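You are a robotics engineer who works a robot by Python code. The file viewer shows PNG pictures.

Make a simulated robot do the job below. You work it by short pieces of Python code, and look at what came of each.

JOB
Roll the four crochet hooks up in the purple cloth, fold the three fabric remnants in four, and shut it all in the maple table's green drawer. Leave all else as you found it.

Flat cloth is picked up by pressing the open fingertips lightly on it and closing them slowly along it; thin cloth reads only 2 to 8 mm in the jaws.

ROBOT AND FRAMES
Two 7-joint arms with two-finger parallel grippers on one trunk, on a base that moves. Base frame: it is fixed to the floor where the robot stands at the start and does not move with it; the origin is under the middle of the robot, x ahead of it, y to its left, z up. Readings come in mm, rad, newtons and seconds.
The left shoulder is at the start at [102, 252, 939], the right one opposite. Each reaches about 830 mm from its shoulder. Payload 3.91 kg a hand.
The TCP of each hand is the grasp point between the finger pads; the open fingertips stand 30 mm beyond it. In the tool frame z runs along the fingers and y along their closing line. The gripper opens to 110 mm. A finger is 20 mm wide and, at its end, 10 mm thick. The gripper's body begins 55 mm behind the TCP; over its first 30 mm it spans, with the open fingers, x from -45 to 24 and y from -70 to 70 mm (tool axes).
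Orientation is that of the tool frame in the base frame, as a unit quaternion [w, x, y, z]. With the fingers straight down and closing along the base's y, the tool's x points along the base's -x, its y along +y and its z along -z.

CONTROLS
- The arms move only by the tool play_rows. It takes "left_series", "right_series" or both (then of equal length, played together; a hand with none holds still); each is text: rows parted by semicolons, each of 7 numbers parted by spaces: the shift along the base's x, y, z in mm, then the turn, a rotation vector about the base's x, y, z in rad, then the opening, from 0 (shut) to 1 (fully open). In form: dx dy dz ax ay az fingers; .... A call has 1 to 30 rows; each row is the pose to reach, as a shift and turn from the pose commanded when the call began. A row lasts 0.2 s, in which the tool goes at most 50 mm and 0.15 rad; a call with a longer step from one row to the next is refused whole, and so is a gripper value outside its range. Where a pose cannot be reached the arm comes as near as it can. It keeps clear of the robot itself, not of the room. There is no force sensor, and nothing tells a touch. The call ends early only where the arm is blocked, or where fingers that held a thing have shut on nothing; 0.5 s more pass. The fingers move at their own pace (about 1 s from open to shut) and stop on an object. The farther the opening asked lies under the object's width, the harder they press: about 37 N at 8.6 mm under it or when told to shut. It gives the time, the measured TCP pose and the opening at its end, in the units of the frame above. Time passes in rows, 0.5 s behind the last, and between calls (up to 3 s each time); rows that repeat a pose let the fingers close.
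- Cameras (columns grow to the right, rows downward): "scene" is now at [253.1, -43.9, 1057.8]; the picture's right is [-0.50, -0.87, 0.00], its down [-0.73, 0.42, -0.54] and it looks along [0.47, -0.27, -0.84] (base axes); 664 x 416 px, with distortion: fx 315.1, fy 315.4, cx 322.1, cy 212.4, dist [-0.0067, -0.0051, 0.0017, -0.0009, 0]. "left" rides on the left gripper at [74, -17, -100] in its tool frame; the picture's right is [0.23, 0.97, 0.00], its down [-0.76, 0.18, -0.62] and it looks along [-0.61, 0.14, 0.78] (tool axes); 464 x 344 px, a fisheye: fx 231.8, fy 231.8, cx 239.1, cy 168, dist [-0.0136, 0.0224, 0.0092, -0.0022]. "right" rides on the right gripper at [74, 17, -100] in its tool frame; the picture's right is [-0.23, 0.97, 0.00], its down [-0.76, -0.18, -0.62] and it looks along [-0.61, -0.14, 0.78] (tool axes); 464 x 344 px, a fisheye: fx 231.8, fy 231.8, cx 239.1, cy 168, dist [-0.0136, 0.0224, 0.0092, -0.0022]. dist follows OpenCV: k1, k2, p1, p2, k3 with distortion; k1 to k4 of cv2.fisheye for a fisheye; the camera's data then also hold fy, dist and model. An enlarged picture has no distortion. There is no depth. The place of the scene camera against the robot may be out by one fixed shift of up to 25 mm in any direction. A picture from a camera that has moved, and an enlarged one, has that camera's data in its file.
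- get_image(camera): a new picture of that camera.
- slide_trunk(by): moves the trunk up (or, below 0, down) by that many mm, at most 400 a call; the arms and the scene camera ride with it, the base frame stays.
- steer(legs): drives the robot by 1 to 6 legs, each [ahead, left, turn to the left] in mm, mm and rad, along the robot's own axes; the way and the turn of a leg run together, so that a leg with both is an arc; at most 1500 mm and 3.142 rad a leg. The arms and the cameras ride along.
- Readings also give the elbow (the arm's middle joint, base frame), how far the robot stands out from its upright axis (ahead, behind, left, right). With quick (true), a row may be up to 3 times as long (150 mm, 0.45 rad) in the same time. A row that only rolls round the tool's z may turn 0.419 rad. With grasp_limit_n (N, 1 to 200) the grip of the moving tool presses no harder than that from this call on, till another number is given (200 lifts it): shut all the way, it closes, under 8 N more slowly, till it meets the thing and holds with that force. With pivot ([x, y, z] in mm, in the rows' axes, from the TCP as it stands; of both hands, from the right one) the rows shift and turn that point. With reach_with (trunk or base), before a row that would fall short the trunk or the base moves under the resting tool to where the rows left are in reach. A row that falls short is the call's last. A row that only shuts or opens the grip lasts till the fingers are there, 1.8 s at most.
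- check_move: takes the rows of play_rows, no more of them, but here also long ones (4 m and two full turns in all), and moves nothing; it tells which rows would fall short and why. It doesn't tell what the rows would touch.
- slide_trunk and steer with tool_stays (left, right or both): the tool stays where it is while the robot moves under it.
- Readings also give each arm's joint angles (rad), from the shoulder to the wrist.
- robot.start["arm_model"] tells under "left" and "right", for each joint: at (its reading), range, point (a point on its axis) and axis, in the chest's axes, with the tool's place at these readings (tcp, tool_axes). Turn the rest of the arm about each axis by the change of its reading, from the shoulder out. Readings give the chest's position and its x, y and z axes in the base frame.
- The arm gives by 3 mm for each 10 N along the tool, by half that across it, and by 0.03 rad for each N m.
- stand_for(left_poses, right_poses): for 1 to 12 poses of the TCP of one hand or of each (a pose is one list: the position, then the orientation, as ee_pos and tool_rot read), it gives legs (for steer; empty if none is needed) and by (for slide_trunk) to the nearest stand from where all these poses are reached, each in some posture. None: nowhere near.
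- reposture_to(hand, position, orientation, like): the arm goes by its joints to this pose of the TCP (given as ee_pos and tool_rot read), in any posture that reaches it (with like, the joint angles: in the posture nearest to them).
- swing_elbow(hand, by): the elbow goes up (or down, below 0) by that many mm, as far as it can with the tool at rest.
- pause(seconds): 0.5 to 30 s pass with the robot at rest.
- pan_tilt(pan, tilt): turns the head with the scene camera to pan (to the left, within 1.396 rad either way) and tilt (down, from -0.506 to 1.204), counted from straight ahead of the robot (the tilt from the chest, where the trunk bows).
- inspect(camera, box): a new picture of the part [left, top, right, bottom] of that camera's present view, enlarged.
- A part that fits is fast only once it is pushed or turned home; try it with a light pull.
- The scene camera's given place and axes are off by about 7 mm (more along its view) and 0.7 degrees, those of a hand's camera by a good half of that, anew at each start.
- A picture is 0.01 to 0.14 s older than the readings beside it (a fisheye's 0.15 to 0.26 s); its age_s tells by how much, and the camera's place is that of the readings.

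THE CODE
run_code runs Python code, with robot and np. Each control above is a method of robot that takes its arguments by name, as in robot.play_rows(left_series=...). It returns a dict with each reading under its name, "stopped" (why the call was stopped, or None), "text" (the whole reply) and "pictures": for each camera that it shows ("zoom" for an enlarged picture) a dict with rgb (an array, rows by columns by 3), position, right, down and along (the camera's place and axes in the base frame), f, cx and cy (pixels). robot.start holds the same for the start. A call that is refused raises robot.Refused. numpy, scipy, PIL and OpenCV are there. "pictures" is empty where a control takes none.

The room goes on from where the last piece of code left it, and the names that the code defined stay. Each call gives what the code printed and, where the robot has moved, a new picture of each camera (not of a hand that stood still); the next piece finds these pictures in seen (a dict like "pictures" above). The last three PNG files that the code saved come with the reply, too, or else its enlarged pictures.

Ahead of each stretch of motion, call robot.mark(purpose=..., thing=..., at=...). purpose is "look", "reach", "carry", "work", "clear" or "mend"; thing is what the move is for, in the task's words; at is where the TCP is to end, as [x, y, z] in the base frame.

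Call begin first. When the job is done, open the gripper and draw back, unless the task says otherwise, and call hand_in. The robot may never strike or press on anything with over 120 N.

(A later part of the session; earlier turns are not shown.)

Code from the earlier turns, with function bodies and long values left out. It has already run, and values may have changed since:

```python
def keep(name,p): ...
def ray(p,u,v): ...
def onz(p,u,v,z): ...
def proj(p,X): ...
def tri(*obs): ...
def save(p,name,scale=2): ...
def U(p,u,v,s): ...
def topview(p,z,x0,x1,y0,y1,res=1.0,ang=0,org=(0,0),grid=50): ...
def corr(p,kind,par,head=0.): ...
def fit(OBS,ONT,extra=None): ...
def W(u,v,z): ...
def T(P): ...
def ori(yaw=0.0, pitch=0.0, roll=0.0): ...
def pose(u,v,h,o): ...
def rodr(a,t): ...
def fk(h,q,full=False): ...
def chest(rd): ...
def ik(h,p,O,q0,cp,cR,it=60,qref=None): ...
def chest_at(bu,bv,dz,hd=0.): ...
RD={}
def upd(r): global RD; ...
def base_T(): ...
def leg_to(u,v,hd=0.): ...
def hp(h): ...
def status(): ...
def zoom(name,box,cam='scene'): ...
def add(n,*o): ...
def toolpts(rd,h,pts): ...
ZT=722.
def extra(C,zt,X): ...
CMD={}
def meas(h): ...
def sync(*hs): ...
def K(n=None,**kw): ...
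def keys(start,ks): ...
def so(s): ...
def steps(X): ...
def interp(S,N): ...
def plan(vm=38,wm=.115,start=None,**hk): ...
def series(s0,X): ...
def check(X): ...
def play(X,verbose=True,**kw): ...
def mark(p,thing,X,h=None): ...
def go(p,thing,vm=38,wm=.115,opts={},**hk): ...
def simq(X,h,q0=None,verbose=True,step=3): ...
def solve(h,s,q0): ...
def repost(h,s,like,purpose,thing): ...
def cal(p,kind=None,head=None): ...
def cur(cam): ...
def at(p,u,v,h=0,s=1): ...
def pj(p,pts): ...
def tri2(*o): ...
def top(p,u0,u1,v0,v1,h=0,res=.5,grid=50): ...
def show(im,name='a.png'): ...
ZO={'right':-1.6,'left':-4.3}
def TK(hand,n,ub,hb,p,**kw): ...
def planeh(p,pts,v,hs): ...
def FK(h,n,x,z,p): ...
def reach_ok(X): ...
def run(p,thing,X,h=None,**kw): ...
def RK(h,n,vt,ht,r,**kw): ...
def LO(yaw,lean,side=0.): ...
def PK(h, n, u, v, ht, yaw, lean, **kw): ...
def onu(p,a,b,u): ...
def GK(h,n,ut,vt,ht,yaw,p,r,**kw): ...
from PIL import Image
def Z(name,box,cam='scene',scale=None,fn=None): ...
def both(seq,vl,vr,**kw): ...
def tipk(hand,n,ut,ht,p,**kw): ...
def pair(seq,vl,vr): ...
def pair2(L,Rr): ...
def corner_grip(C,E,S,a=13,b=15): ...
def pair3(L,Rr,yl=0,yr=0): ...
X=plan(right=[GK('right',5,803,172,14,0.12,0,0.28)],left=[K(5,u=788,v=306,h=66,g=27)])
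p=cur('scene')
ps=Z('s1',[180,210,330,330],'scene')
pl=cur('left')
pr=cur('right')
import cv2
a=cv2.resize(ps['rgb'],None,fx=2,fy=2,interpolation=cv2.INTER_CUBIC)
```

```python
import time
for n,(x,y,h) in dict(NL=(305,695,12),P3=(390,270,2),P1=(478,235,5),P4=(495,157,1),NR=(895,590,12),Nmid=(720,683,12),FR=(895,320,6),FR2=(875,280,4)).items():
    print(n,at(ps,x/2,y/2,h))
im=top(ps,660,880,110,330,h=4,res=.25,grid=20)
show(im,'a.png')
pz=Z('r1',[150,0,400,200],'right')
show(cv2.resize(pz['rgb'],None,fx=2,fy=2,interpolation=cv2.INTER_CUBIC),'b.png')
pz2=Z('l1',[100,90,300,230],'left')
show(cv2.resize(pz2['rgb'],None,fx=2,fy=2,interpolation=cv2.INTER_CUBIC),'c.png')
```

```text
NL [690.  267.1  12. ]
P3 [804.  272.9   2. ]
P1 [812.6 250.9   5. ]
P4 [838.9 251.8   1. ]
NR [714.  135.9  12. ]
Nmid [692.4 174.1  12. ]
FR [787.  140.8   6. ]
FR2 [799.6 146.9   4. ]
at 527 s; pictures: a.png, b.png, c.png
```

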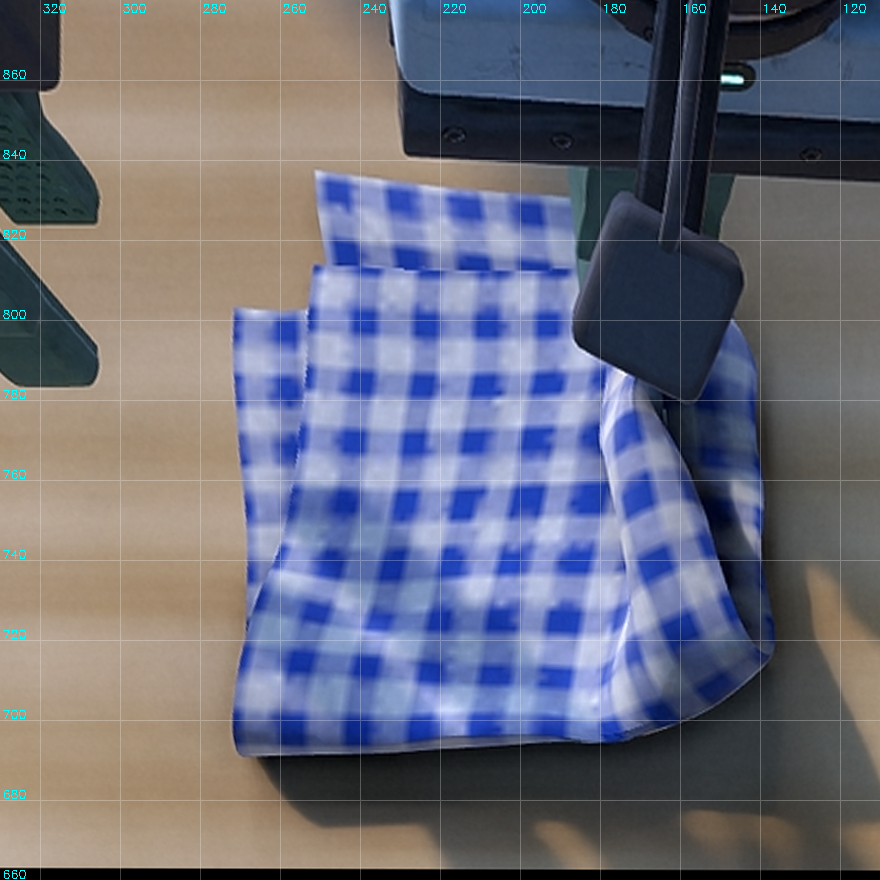

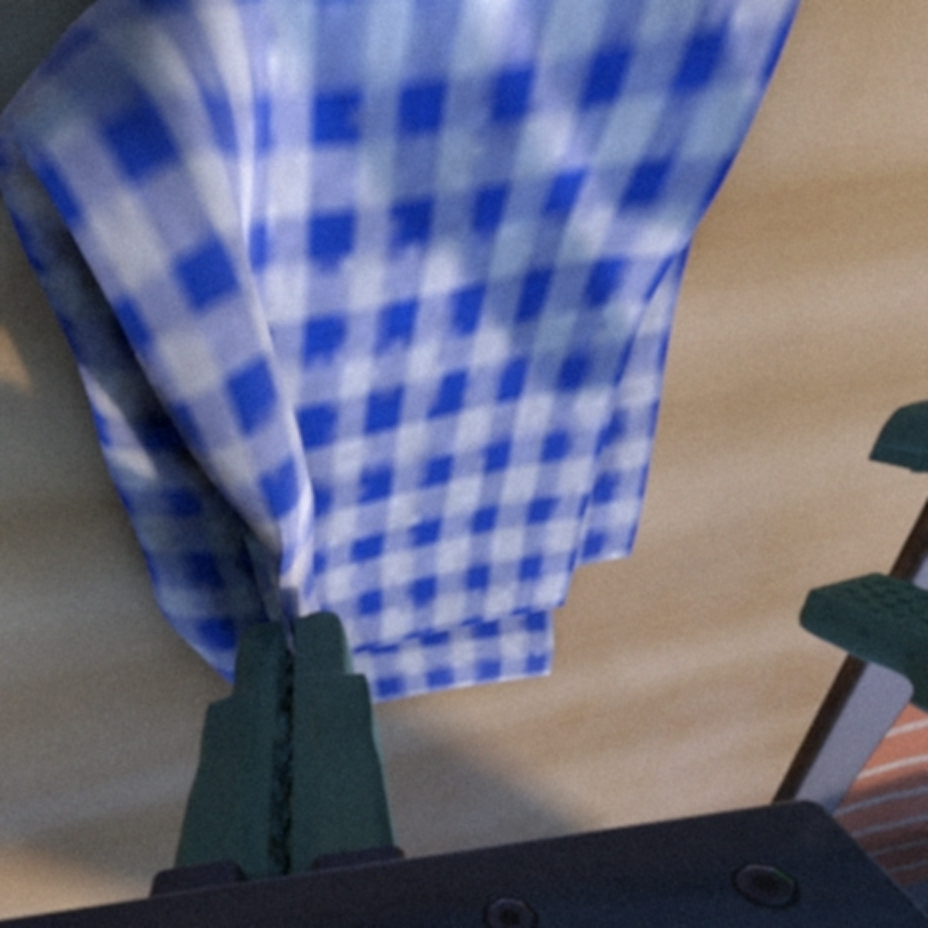

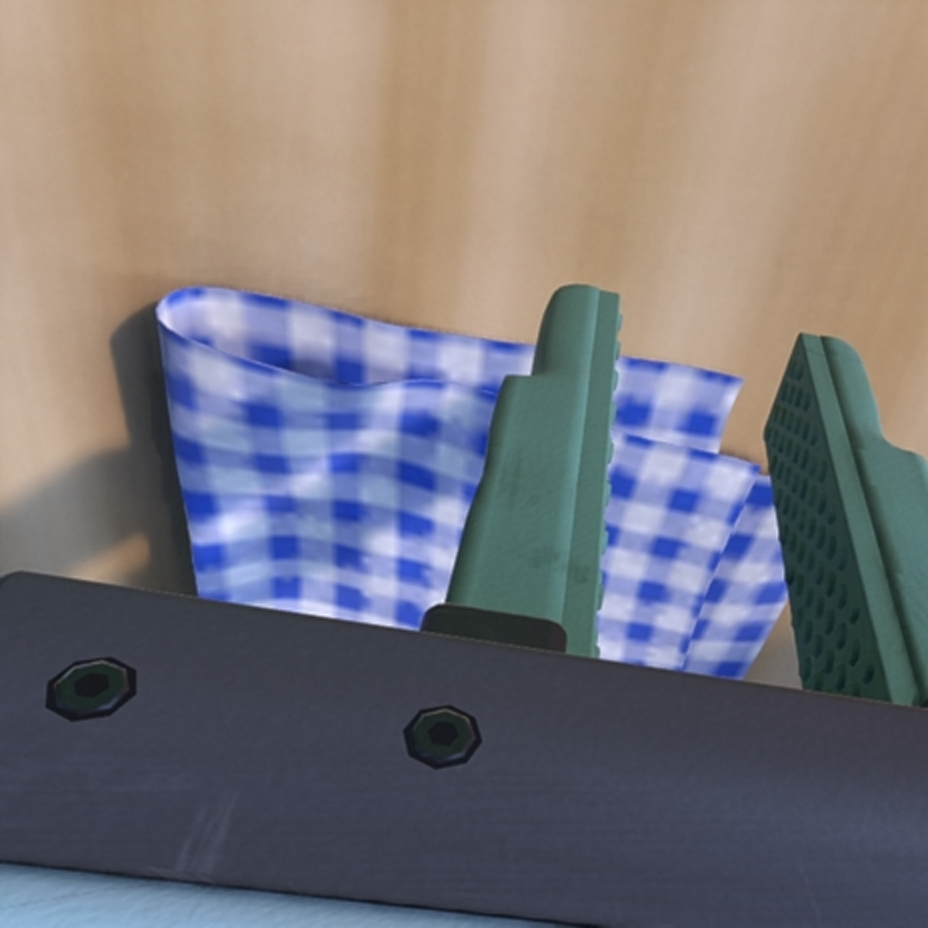

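```python
def ZZ(name,box,cam,fn):
    p=Z(name,box,cam)
    show(cv2.resize(p['rgb'],None,fx=2,fy=2,interpolation=cv2.INTER_CUBIC),fn)
    return p
p1=ZZ('r2',[285,85,365,165],'right','a.png')
p2=ZZ('l2',[115,105,195,175],'left','b.png')
p3=ZZ('l3',[210,115,290,195],'left','c.png')
```

```text
at 527 s; pictures: a.png, b.png, c.png
```

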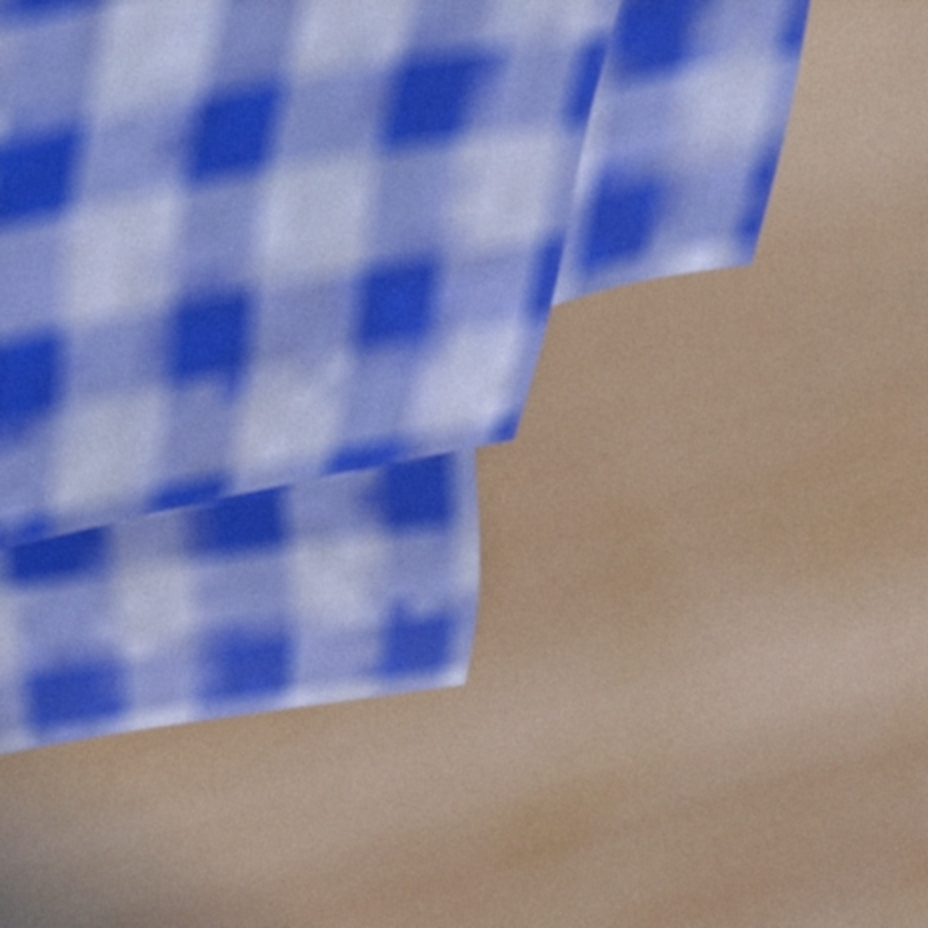

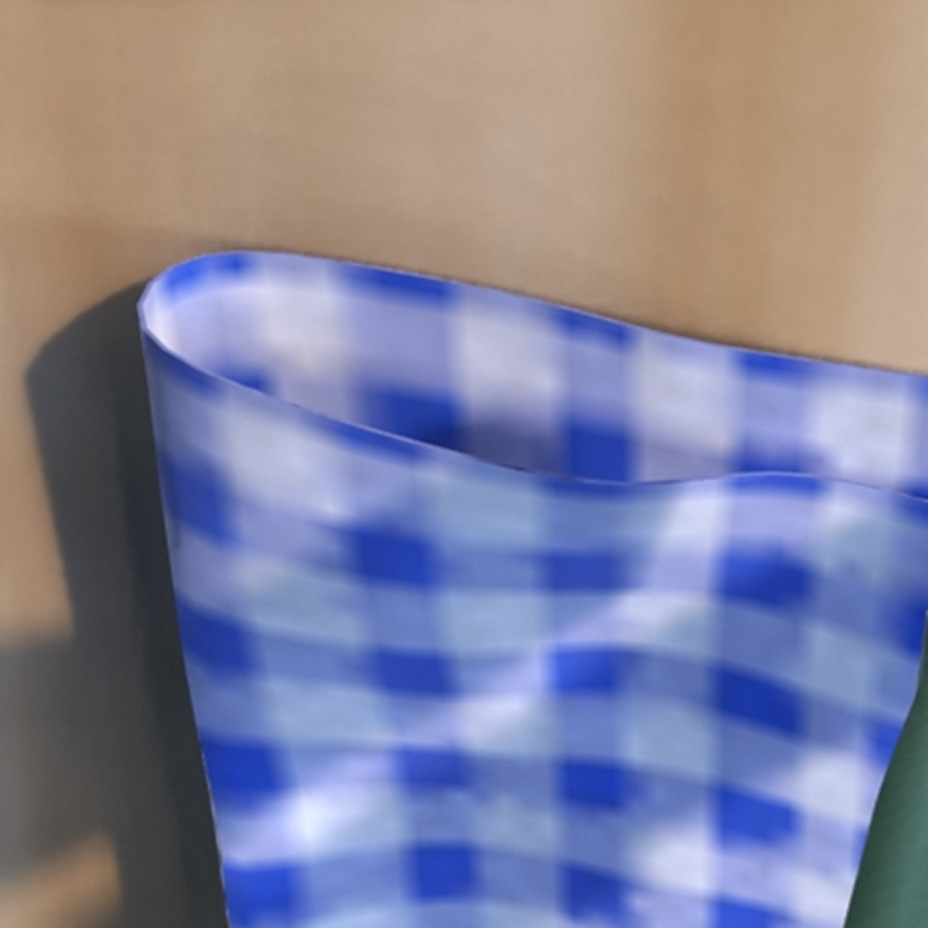

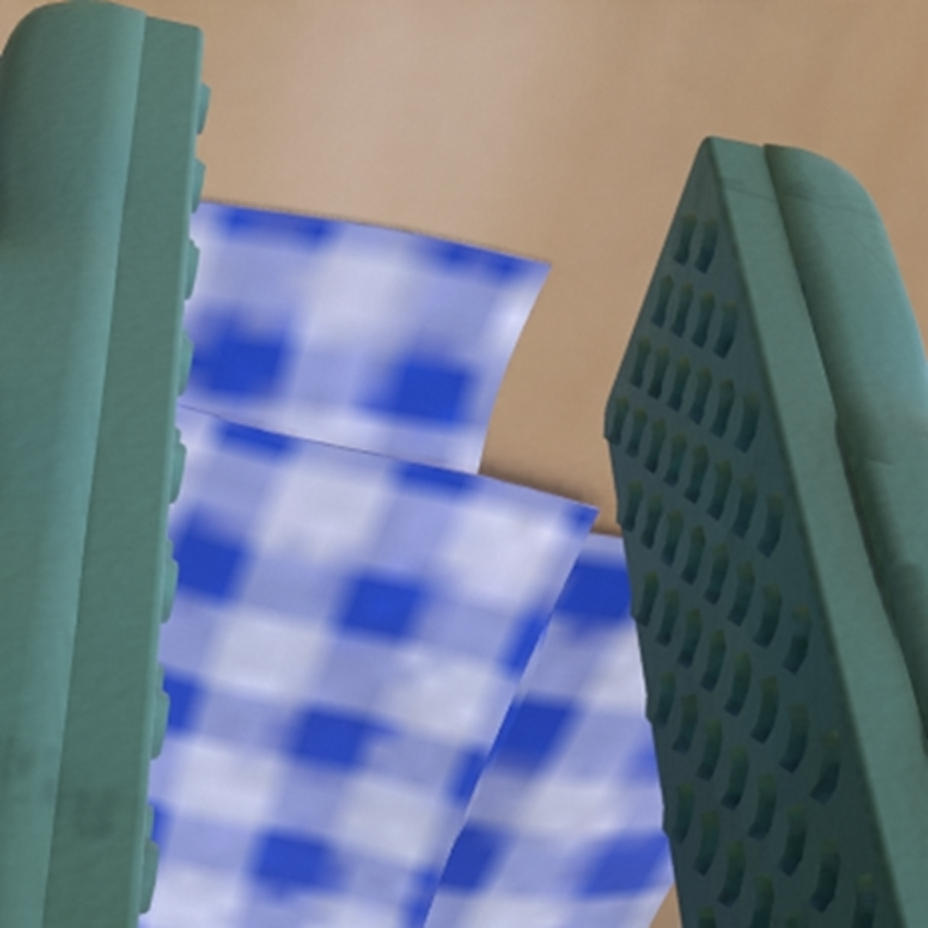

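```python
for n,(x,y,h) in dict(B=(466,684,1),Be=(0,752,1),Bs=(477,448,1),C=(515,438,4),Ce=(0,547,4),A=(752,263,1),Ae=(553,305,1),As=(810,0,1)).items():
    print('R',n,at(p1,x/2,y/2,h))
for n,(x,y,h) in dict(A=(550,263,1),Ae=(480,472,1),As=(205,200,1),C=(598,510,4),Cs=(180,405,4)).items():
    print('L',n,at(p3,x/2,y/2,h))
print(CMD,ZO)
```

```text
R B [839.6 251.9   1. ]
R Be [833.7 208.6   1. ]
R Bs [816.8 249.3   1. ]
R C [814.9 250.2   4. ]
R Ce [813.1 207.1   4. ]
R A [806.7 271.5   1. ]
R Ae [806.1 254.    1. ]
R As [787.1 271.3   1. ]
L A [807.1 286.5   1. ]
L Ae [806.9 267.3   1. ]
L As [781.6 285.9   1. ]
L C [816.  267.9   4. ]
L Cs [782.9 270.2   4. ]
{'left': array([788.   , 306.   ,  66.   ,  -1.571,   0.   ,   0.   ,  27.   ]), 'right': array([803.   , 163.709,  41.232,   0.12 ,   0.   ,   0.28 ,   0.   ])} {'right': -1.6, 'left': -4.3}
at 527 s; pictures: none, as the robot has not moved
```

```python
X=plan(right=[K(2,g=24),K(2,h=66,v=160,g=27),K(3,u=826,v=222,h=58,yaw=-.08,roll=.03),K(2,u=828,v=229,h=41,yaw=-.1,roll=0)],
       left=[K(2,v=325,h=72,roll=-.08),K(2,u=780,v=352,h=80,roll=-.2),K(3,v=356,roll=-.25),K(2)])
run('mend','gingham remnant',X,'right')
p1=ZZ('r2',[170,70,310,210],'right','a.png')
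```

```text
CHECK: right hand would fall short: row 9 (row 9: the arm would meet the robot's body; short by 5.0 mm and 0.0 rad; the last pose is in reach with the trunk moved by -150.0 mm; with reach_with the robot looks for a place from which the rows are in reach)
Traceback (most recent call last):
  File "code205", line 3, in <module>
    run('mend','gingham remnant',X,'right')
    ~~~^^^^^^^^^^^^^^^^^^^^^^^^^^^^^^^^^^^^
  File "code64", line 11, in run
    if not reach_ok(X): raise SystemExit('not played')
                        ^^^^^^^^^^^^^^^^^^^^^^^^^^^^^^
SystemExit: not played
at 527 s; pictures: scene
```

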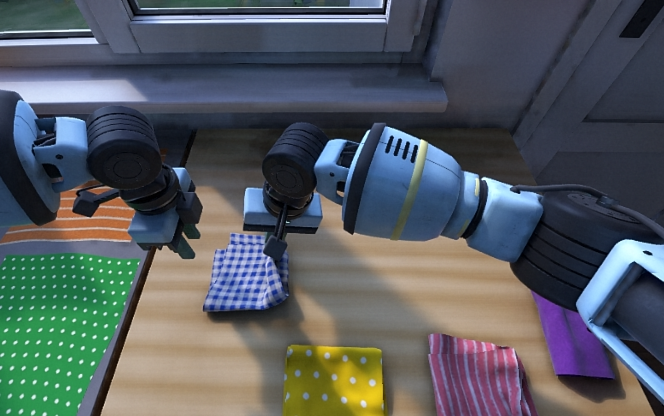

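```python
for kw in [dict(),dict(pitch=.2),dict(pitch=-.2),dict(yaw=.1)]:
    k=dict(u=828,v=229,h=26,yaw=-.1,roll=0);k.update(kw)
    X=plan(right=[K(2,g=24),K(2,h=66,v=160,g=27),K(5,**k)],
       left=[K(2,v=345,h=72,roll=-.1),K(2,u=760,v=420,h=120,roll=-.3),K(5)])
    print(kw,reach_ok(X))
print(RD['text'][:1500])
```

```text
CHECK: right hand would fall short: row 10 (row 10: the arm would meet the robot's body; short by 4.0 mm and 0.017 rad; the last pose is in reach with the trunk moved by -200.0 mm; with reach_with the robot looks for a place from which the rows are in reach)
{} False
{'pitch': 0.2} True
CHECK: right hand would fall short: row 10 (row 10: the arm would meet the robot's body; short by 18.0 mm and 0.087 rad; no clear posture reaches the last pose from here; it does with the base 71.0 mm ahead and 71.0 to the left; it does with the tool turned by [0.454, -0.244, -0.105] rad about the base axes; with reach_with the robot looks for a place from which the rows are in reach)
{'pitch': -0.2} False
CHECK: right hand would fall short: row 10 (row 10: the arm would meet the robot's body; short by 4.0 mm and 0.017 rad; the last pose is in reach with the trunk moved by -200.0 mm; with reach_with the robot looks for a place from which the rows are in reach)
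{'yaw': 0.1} False
time_s: 526.9
left_ee_pos: [845.1, -32.3, 788.1]
left_tool_rot: [-0.001, 0.836, 0.548, -0.001]
left_grip_width: 27.0
left_joint angles: [1.866, 0.791, -1.724, 1.854, 1.347, -1.33, -0.473]
left_elbow: [798.0, 262.0, 1058.9]
right_ee_pos: [803.2, -168.4, 762.8]
right_tool_rot: [0.036, 0.142, 0.98, 0.133]
right_grip_width: 1.8
right_joint angles: [1.55, 0.103, -1.375, 1.379, 1.134, -1.333, 1.089]
right_elbow: [551.8, -420.9, 953.9]
left joints allow a turn about the tool's z of: [2.443, -3.491]
right joints allow a turn about the tool's z of: [2.269, -4.189]
trunk travel left (down, up): [-378.0, 136.0]
robot x, y, heading: [325.6, -37.5, -0.408]
stands out: [540.0, 300.0, 540.0, 320.0]
chest position: [368.8, -62.3, 1124.5]
chest axes: [[0.8061, -0.3473, -0.4792], [0.3957, 0.9184, 0.0], [0.4401, -0.1897, 0.8777]]
head pan, tilt: [-0.002, 0.949]
at 527 s; pictures: scene
```

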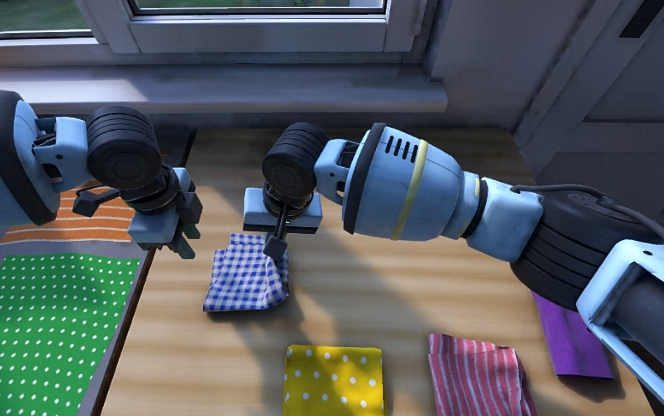

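```python
X=plan(right=[K(2,g=24),K(2,h=62,v=160,g=27),K(2,u=815,v=160,h=68,yaw=0,roll=.1)])
run('mend','gingham remnant',X,'right')
robot.mark(purpose='reach',thing='gingham remnant corner',at=[round(float(x),1) for x in W(828,229,ZT+41)])
r=upd(robot.steer(legs=[leg_to(314,165)]));sync()
status()
p1=ZZ('r2',[140,40,340,240],'right','a.png')
ps=ZZ('s1',[230,210,380,330],'scene','b.png')
```

```text
right n 7 cmd [815. 160.  68.] err [ 0.5  0.3 -0.6] [-0.003 -0.002  0.002] w 26.8 q [ 1.64  0.02 -1.38  1.29  1.14 -1.52  1.23]
t 533.0 stopped stopped in leg 1: the robot was blocked (the scanner: something stands in the base's way); the commanded pose is now the measured one base [311.208 148.793  -0.001] chest [393.5, -4.8, 1124.7] out [550.0, 300.0, 540.0, 310.0]
left [788.7 368.6  66. ] yaw,pitch,roll [-1.573 -0.003  0.002] w 27.0 q [1.866, 0.791, -1.724, 1.854, 1.347, -1.33, -0.473] elb [ 629.  619. 1059.]
right [815.4 222.5  67.5] yaw,pitch,roll [-0.001 -0.001  0.104] w 26.8 q [1.635, 0.019, -1.381, 1.292, 1.14, -1.515, 1.225] elb [686. -77. 980.]
at 533 s; pictures: scene, right, left, a.png, b.png
```

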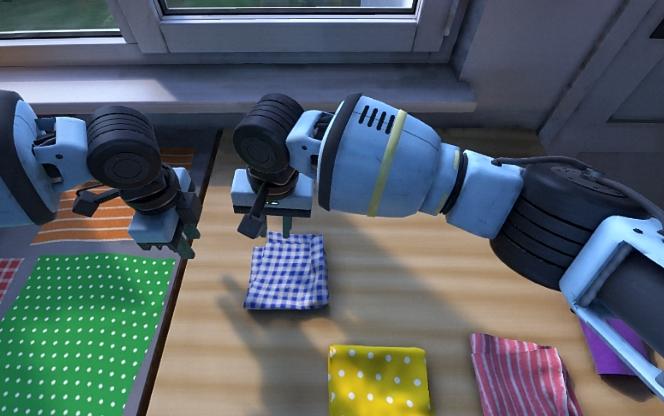

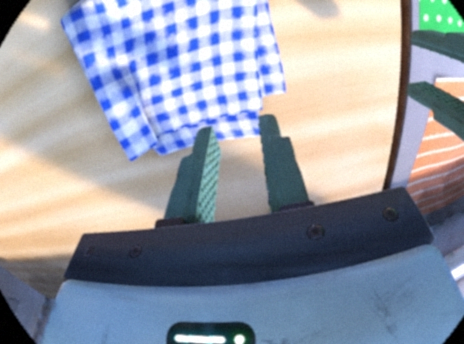

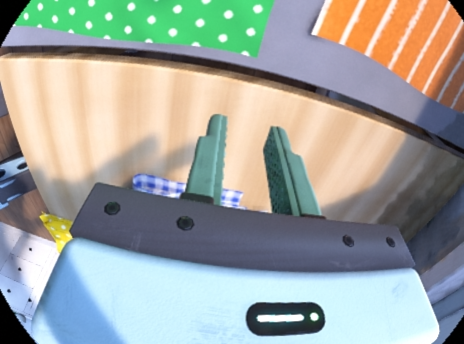

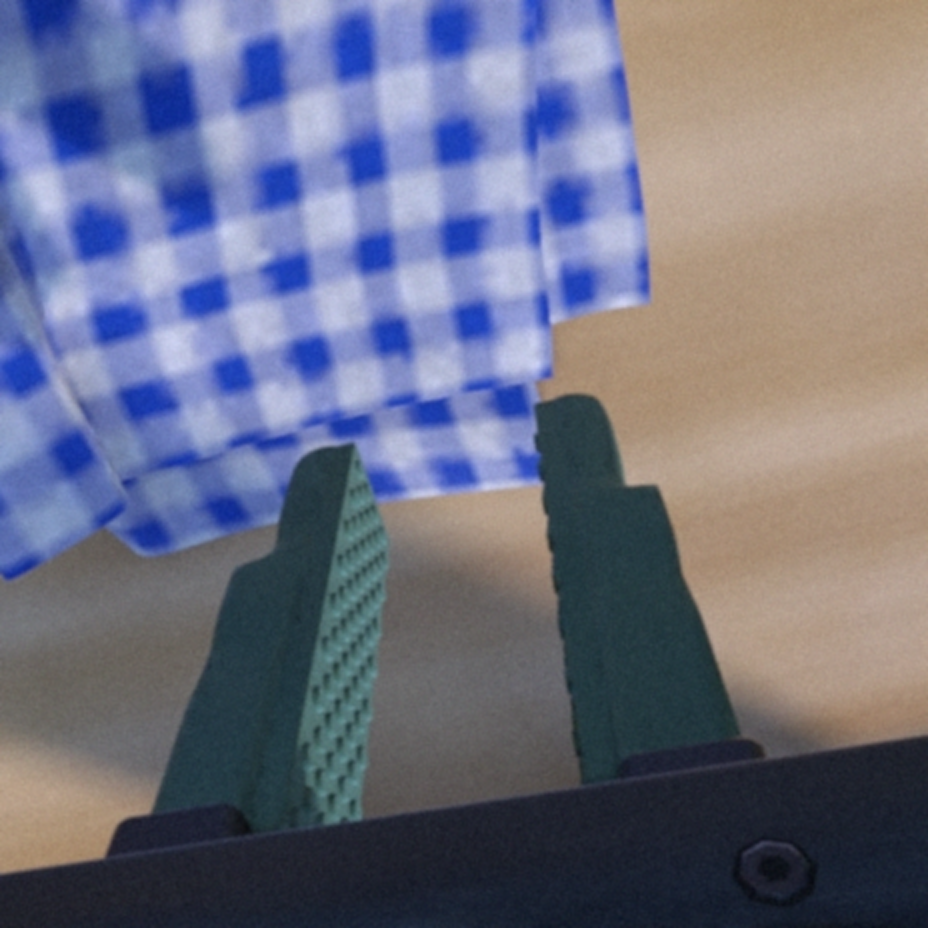

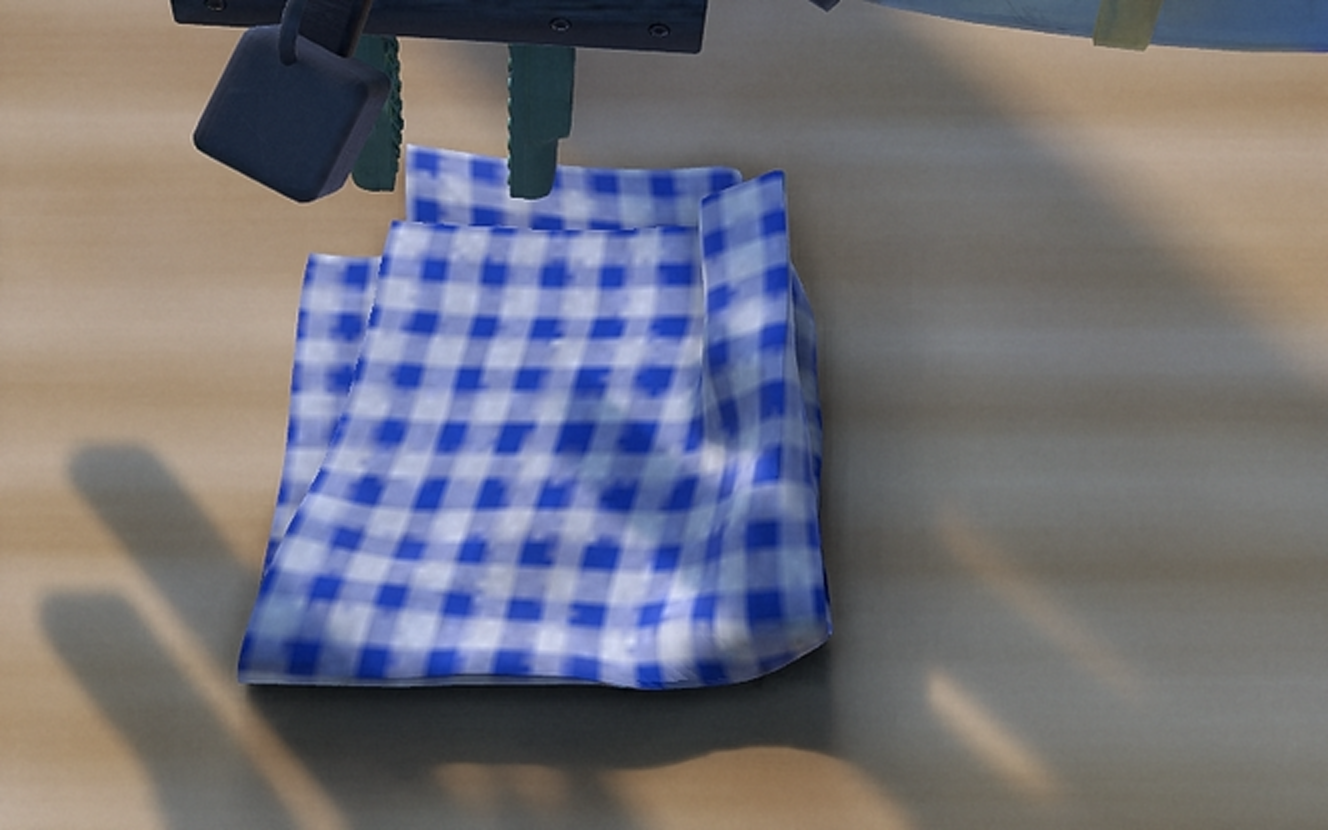

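```python
print(r['text'][:400])
for n,(x,y,h) in dict(B=(541,479,1),Be=(380,499,1),Bs=(536,385,1),C=(552,375,4),Ce=(330,425,4),A=(650,301,1),Ae=(553,322,1),As=(612,0,1)).items():
    print('R',n,at(p1,x/2,y/2,h))
for n,(x,y,h) in dict(B=(408,145,1),C=(391,221,4),A=(308,254,1)).items():
    print('S',n,at(ps,x/2,y/2,h))
```

```text
time_s: 533.0
left_ee_pos: [870.2, 25.4, 788.0]
left_tool_rot: [-0.002, 0.836, 0.548, 0.0]
left_grip_width: 27.0
left_joint angles: [1.866, 0.791, -1.724, 1.854, 1.347, -1.33, -0.473]
left_elbow: [822.8, 319.0, 1058.8]
right_ee_pos: [836.7, -119.3, 789.5]
right_tool_rot: [0.01, 0.203, 0.978, 0.051]
right_grip_width: 26.8
right_joint angles: [1.635, 0.019, -1.381, 1.292, 1.14, -1.515, 1.225]
right_
R B [842.2 241.1   1. ]
R Be [836.9 207.8   1. ]
R Bs [821.7 243.9   1. ]
R C [819.2 247.    4. ]
R Ce [817.  203.9   4. ]
R A [811.6 267.6   1. ]
R Ae [810.4 249.3   1. ]
R As [763.8 267.    1. ]
S B [842.4 245.4   1. ]
S C [817.  246.9   4. ]
S A [808.9 268.2   1. ]
at 533 s; pictures: none, as the robot has not moved
```

```python
X=plan(right=[K(2,u=832,v=226,h=40,yaw=-.1,roll=0,pitch=.03),K(2,h=25.5),K(1),K(4,g=7,dv=-9,du=-1),K(1,g=0,dv=-2)])
run('reach','gingham remnant corner',X,'right')
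p1=ZZ('r2',[140,40,340,240],'right','a.png')
```

```text
right n 10 cmd [831.  215.   25.5] err [0.1 0.5 3. ] [-0.001 -0.001 -0.004] w 0.0 q [ 1.61 -0.05 -1.43  1.13  1.06 -1.5   1.26]
at 535 s; pictures: scene, right, a.png
```

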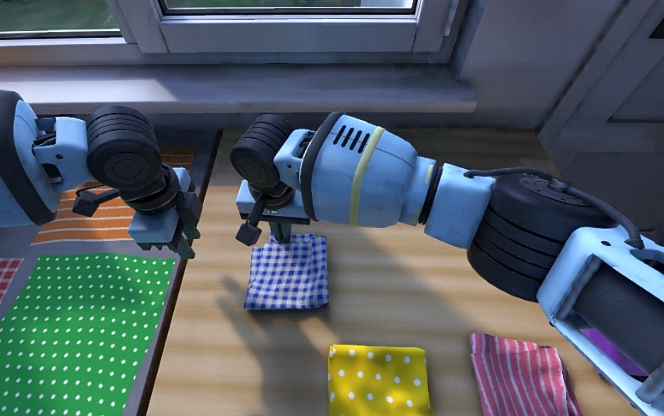

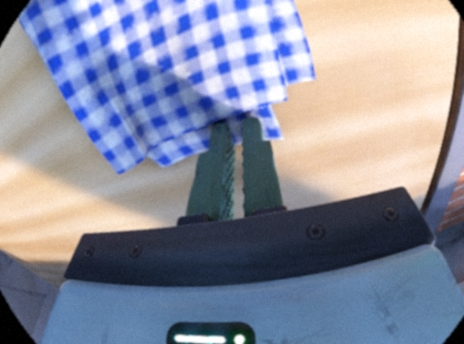

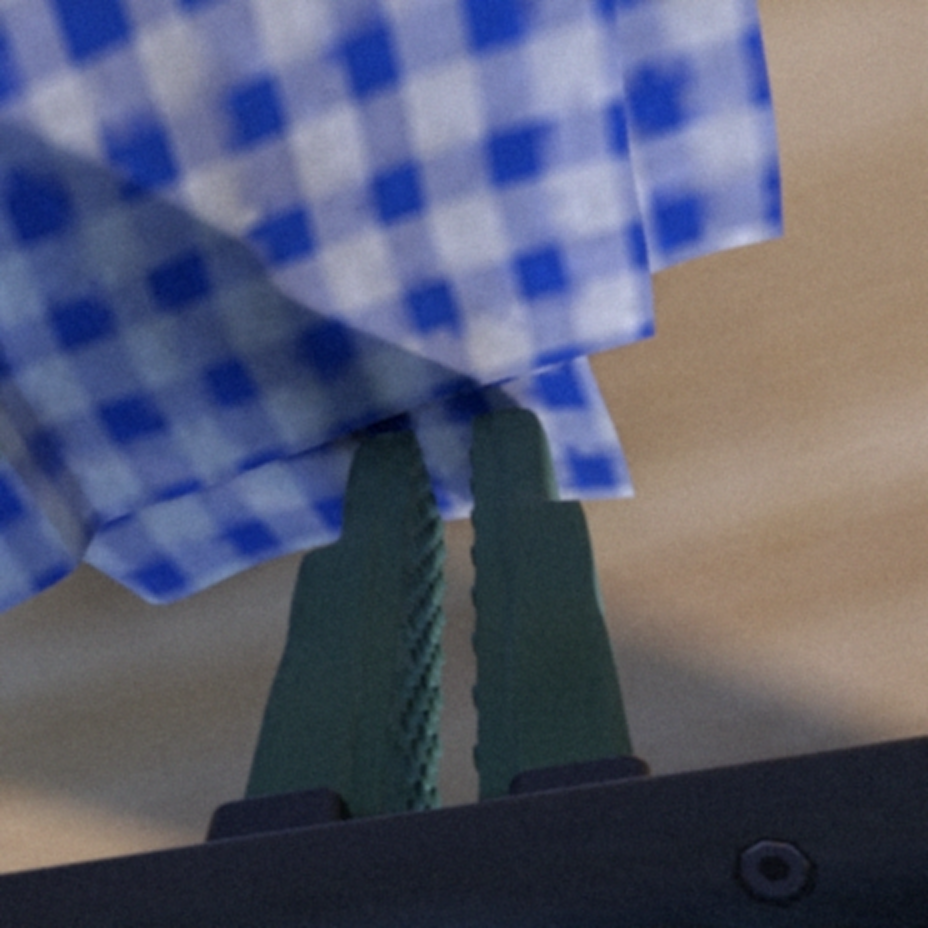

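```python
status()
p1=ZZ('r2',[190,90,310,210],'right','a.png')
ps=ZZ('s1',[240,210,340,280],'scene','b.png')
```

```text
t 535.5 stopped None base [311.116 148.753  -0.001] chest [393.0, -4.9, 1124.7] out [560.0, 300.0, 540.0, 310.0]
left [788.5 368.4  66.2] yaw,pitch,roll [-1.573 -0.003  0.002] w 27.0 q [1.866, 0.791, -1.724, 1.854, 1.347, -1.33, -0.473] elb [ 629.  619. 1059.]
right [831.1 215.5  28.5] yaw,pitch,roll [-0.101  0.029 -0.004] w 0.0 q [1.611, -0.051, -1.431, 1.126, 1.059, -1.504, 1.262] elb [679. -54. 972.]
at 535 s; pictures: a.png, b.png
```

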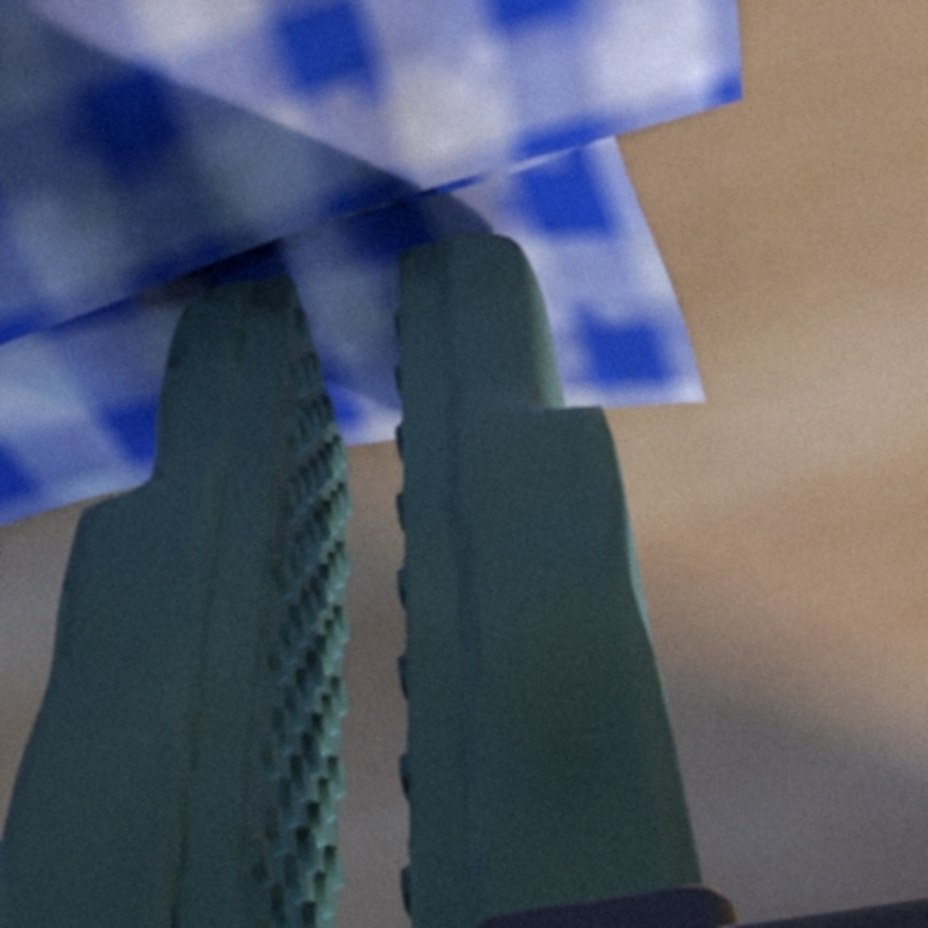

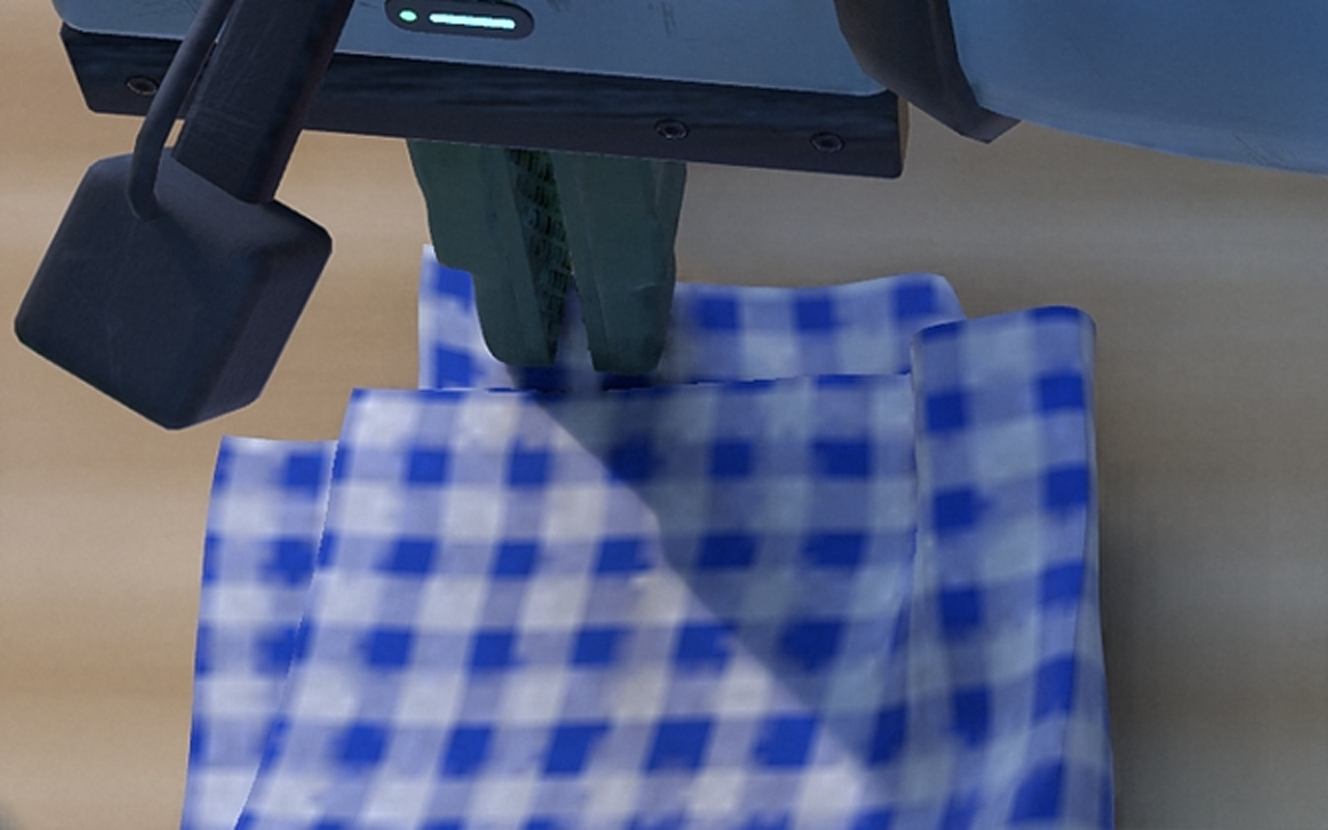

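```python
for n,(x,y,h) in dict(B=(704,401,1),Be=(345,446,1),Be2=(0,525,1),Bs=(612,138,1),C=(741,98,4),Ce=(430,192,4),Ce2=(0,343,4),tipO=(460,238,0),tipI=(245,282,0)).items():
    print('R',n,at(p1,x/2,y/2,h))
```

```text
R B [844.4 240.8   1. ]
R Be [838.5 210.8   1. ]
R Be2 [836.  179.1   1. ]
R Bs [819.1 239.3   1. ]
R C [817.8 248.8   4. ]
R Ce [817.2 225.4   4. ]
R Ce2 [817.9 189.1   4. ]
R tipO [823.6 225.9  -0. ]
R tipI [821.5 208.5  -0. ]
at 535 s; pictures: none, as the robot has not moved
```

```python
X=plan(right=[K(1,h=35),K(3,u=829.5,v=218,h=35,yaw=-.05,pitch=0,g=28),K(1),K(2,h=25),K(1),K(5,g=7),K(1,g=0),K(1)])
run('mend','gingham remnant corner',X,'right')
p1=ZZ('r2',[170,70,330,230],'right','a.png')
```

```text
right n 15 cmd [829.5 218.   25. ] err [-0.1  0.6  3.2] [ 0.006 -0.001 -0.004] w 1.6 q [ 1.61 -0.07 -1.42  1.09  1.08 -1.52  1.18]
at 540 s; pictures: scene, right, a.png
```

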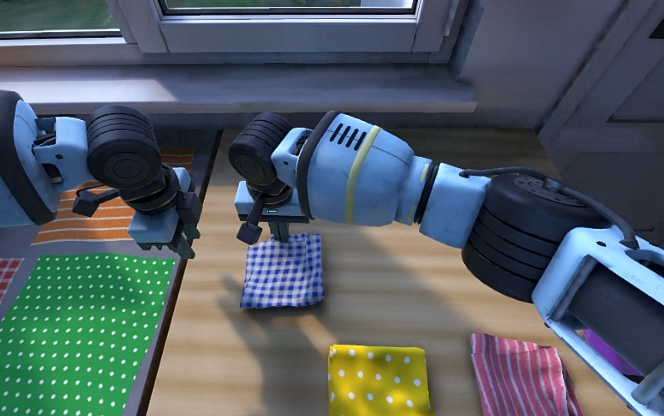

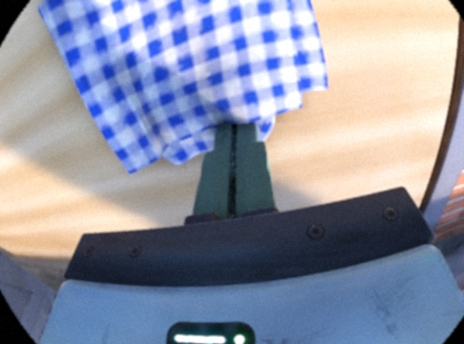

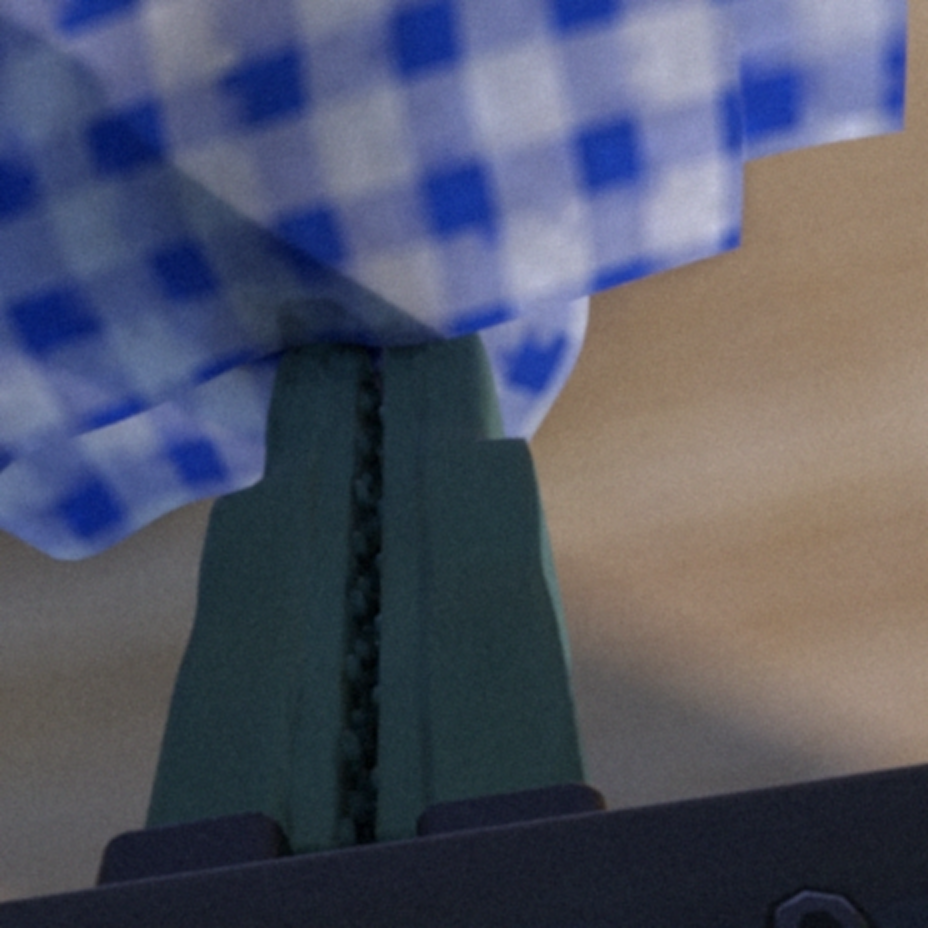

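```python
X=plan(right=[K(2,h=50,v=212,roll=.08),K(3,u=838,v=165,h=88,roll=.3,yaw=0),K(3,u=840,v=118,h=98,roll=.45)],
       left=[K(2),K(3,v=345,h=66),K(3,u=790,v=315,h=62)])
run('work','gingham remnant',X,'right')
ps=ZZ('s1',[220,200,380,330],'scene','a.png')
p3=ZZ('l3',[110,60,330,250],'left','b.png')
```

```text
right n 8 cmd [840. 118.  98.] err [0.6 0.2 1. ] [-0.003  0.001 -0.001] w 1.6 q [ 1.54  0.42 -1.18  1.57  1.32 -1.33  1.01]
left n 8 cmd [790. 315.  62.] err [-0.6  0.3  0.5] [ 0.     0.001 -0.003] w 27.0 q [ 1.85  0.65 -1.71  1.82  1.33 -1.36 -0.37]
at 543 s; pictures: scene, right, left, a.png, b.png
```

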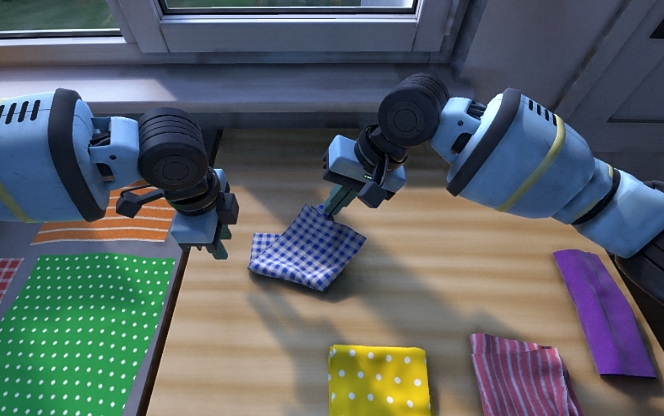

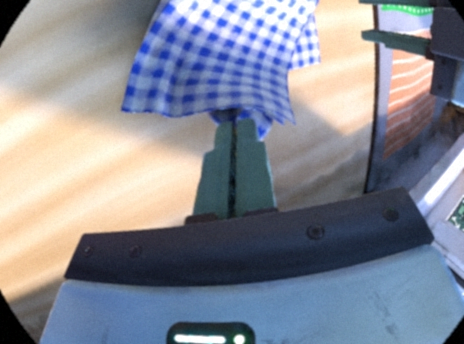

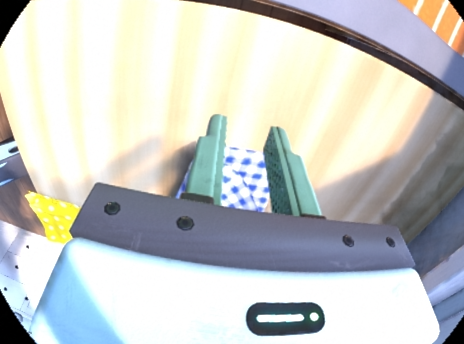

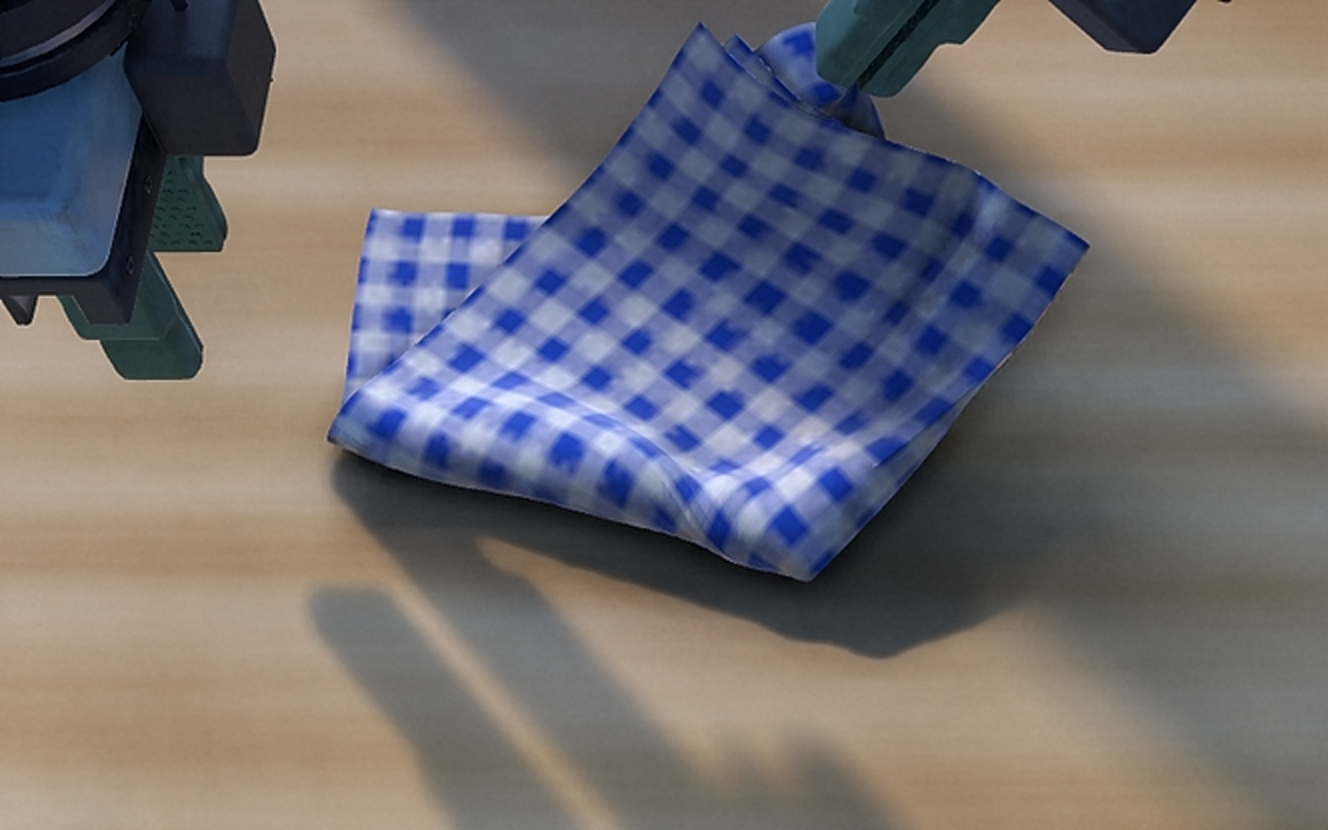

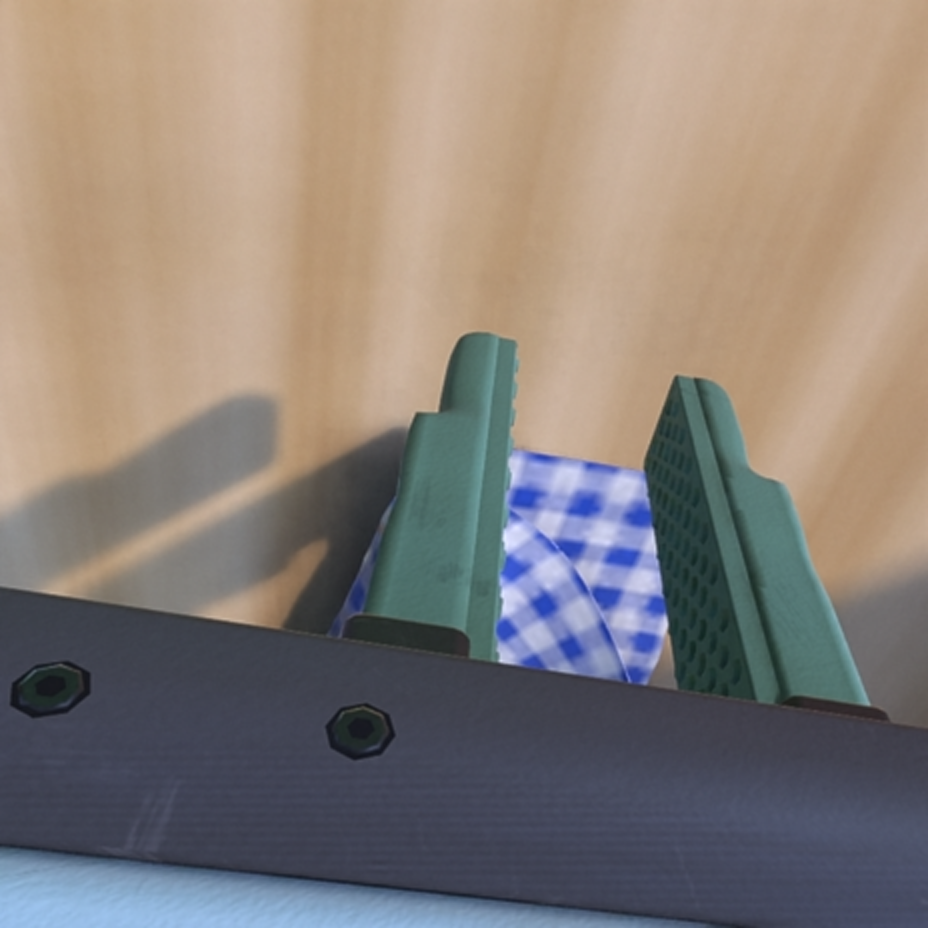

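```python
A=at(ps,371/2,208/2,1);print(A,at(ps,548/2,217/2,1),at(ps,345/2,398/2,2))
X=plan(left=[K(6,u=800,v=285,h=64,yaw=-.8),K(6,u=A[0]-13,v=A[1]-22+9,h=46,yaw=0,g=28)])
run('reach','gingham remnant corner',X,'left')
p3=ZZ('l3',[150,60,330,240],'left','a.png')
```

```text
[838.7 270.5   1. ] [835.4 218.9   1. ] [777.2 269.9   2. ]
left n 12 cmd [825.7 257.5  46. ] err [-0.  -0.2  0.1] [-0.003  0.     0.003] w 27.0 q [ 1.75  0.45 -1.59  1.57  1.28 -1.42  1.15]
at 545 s; pictures: scene, left, a.png
```

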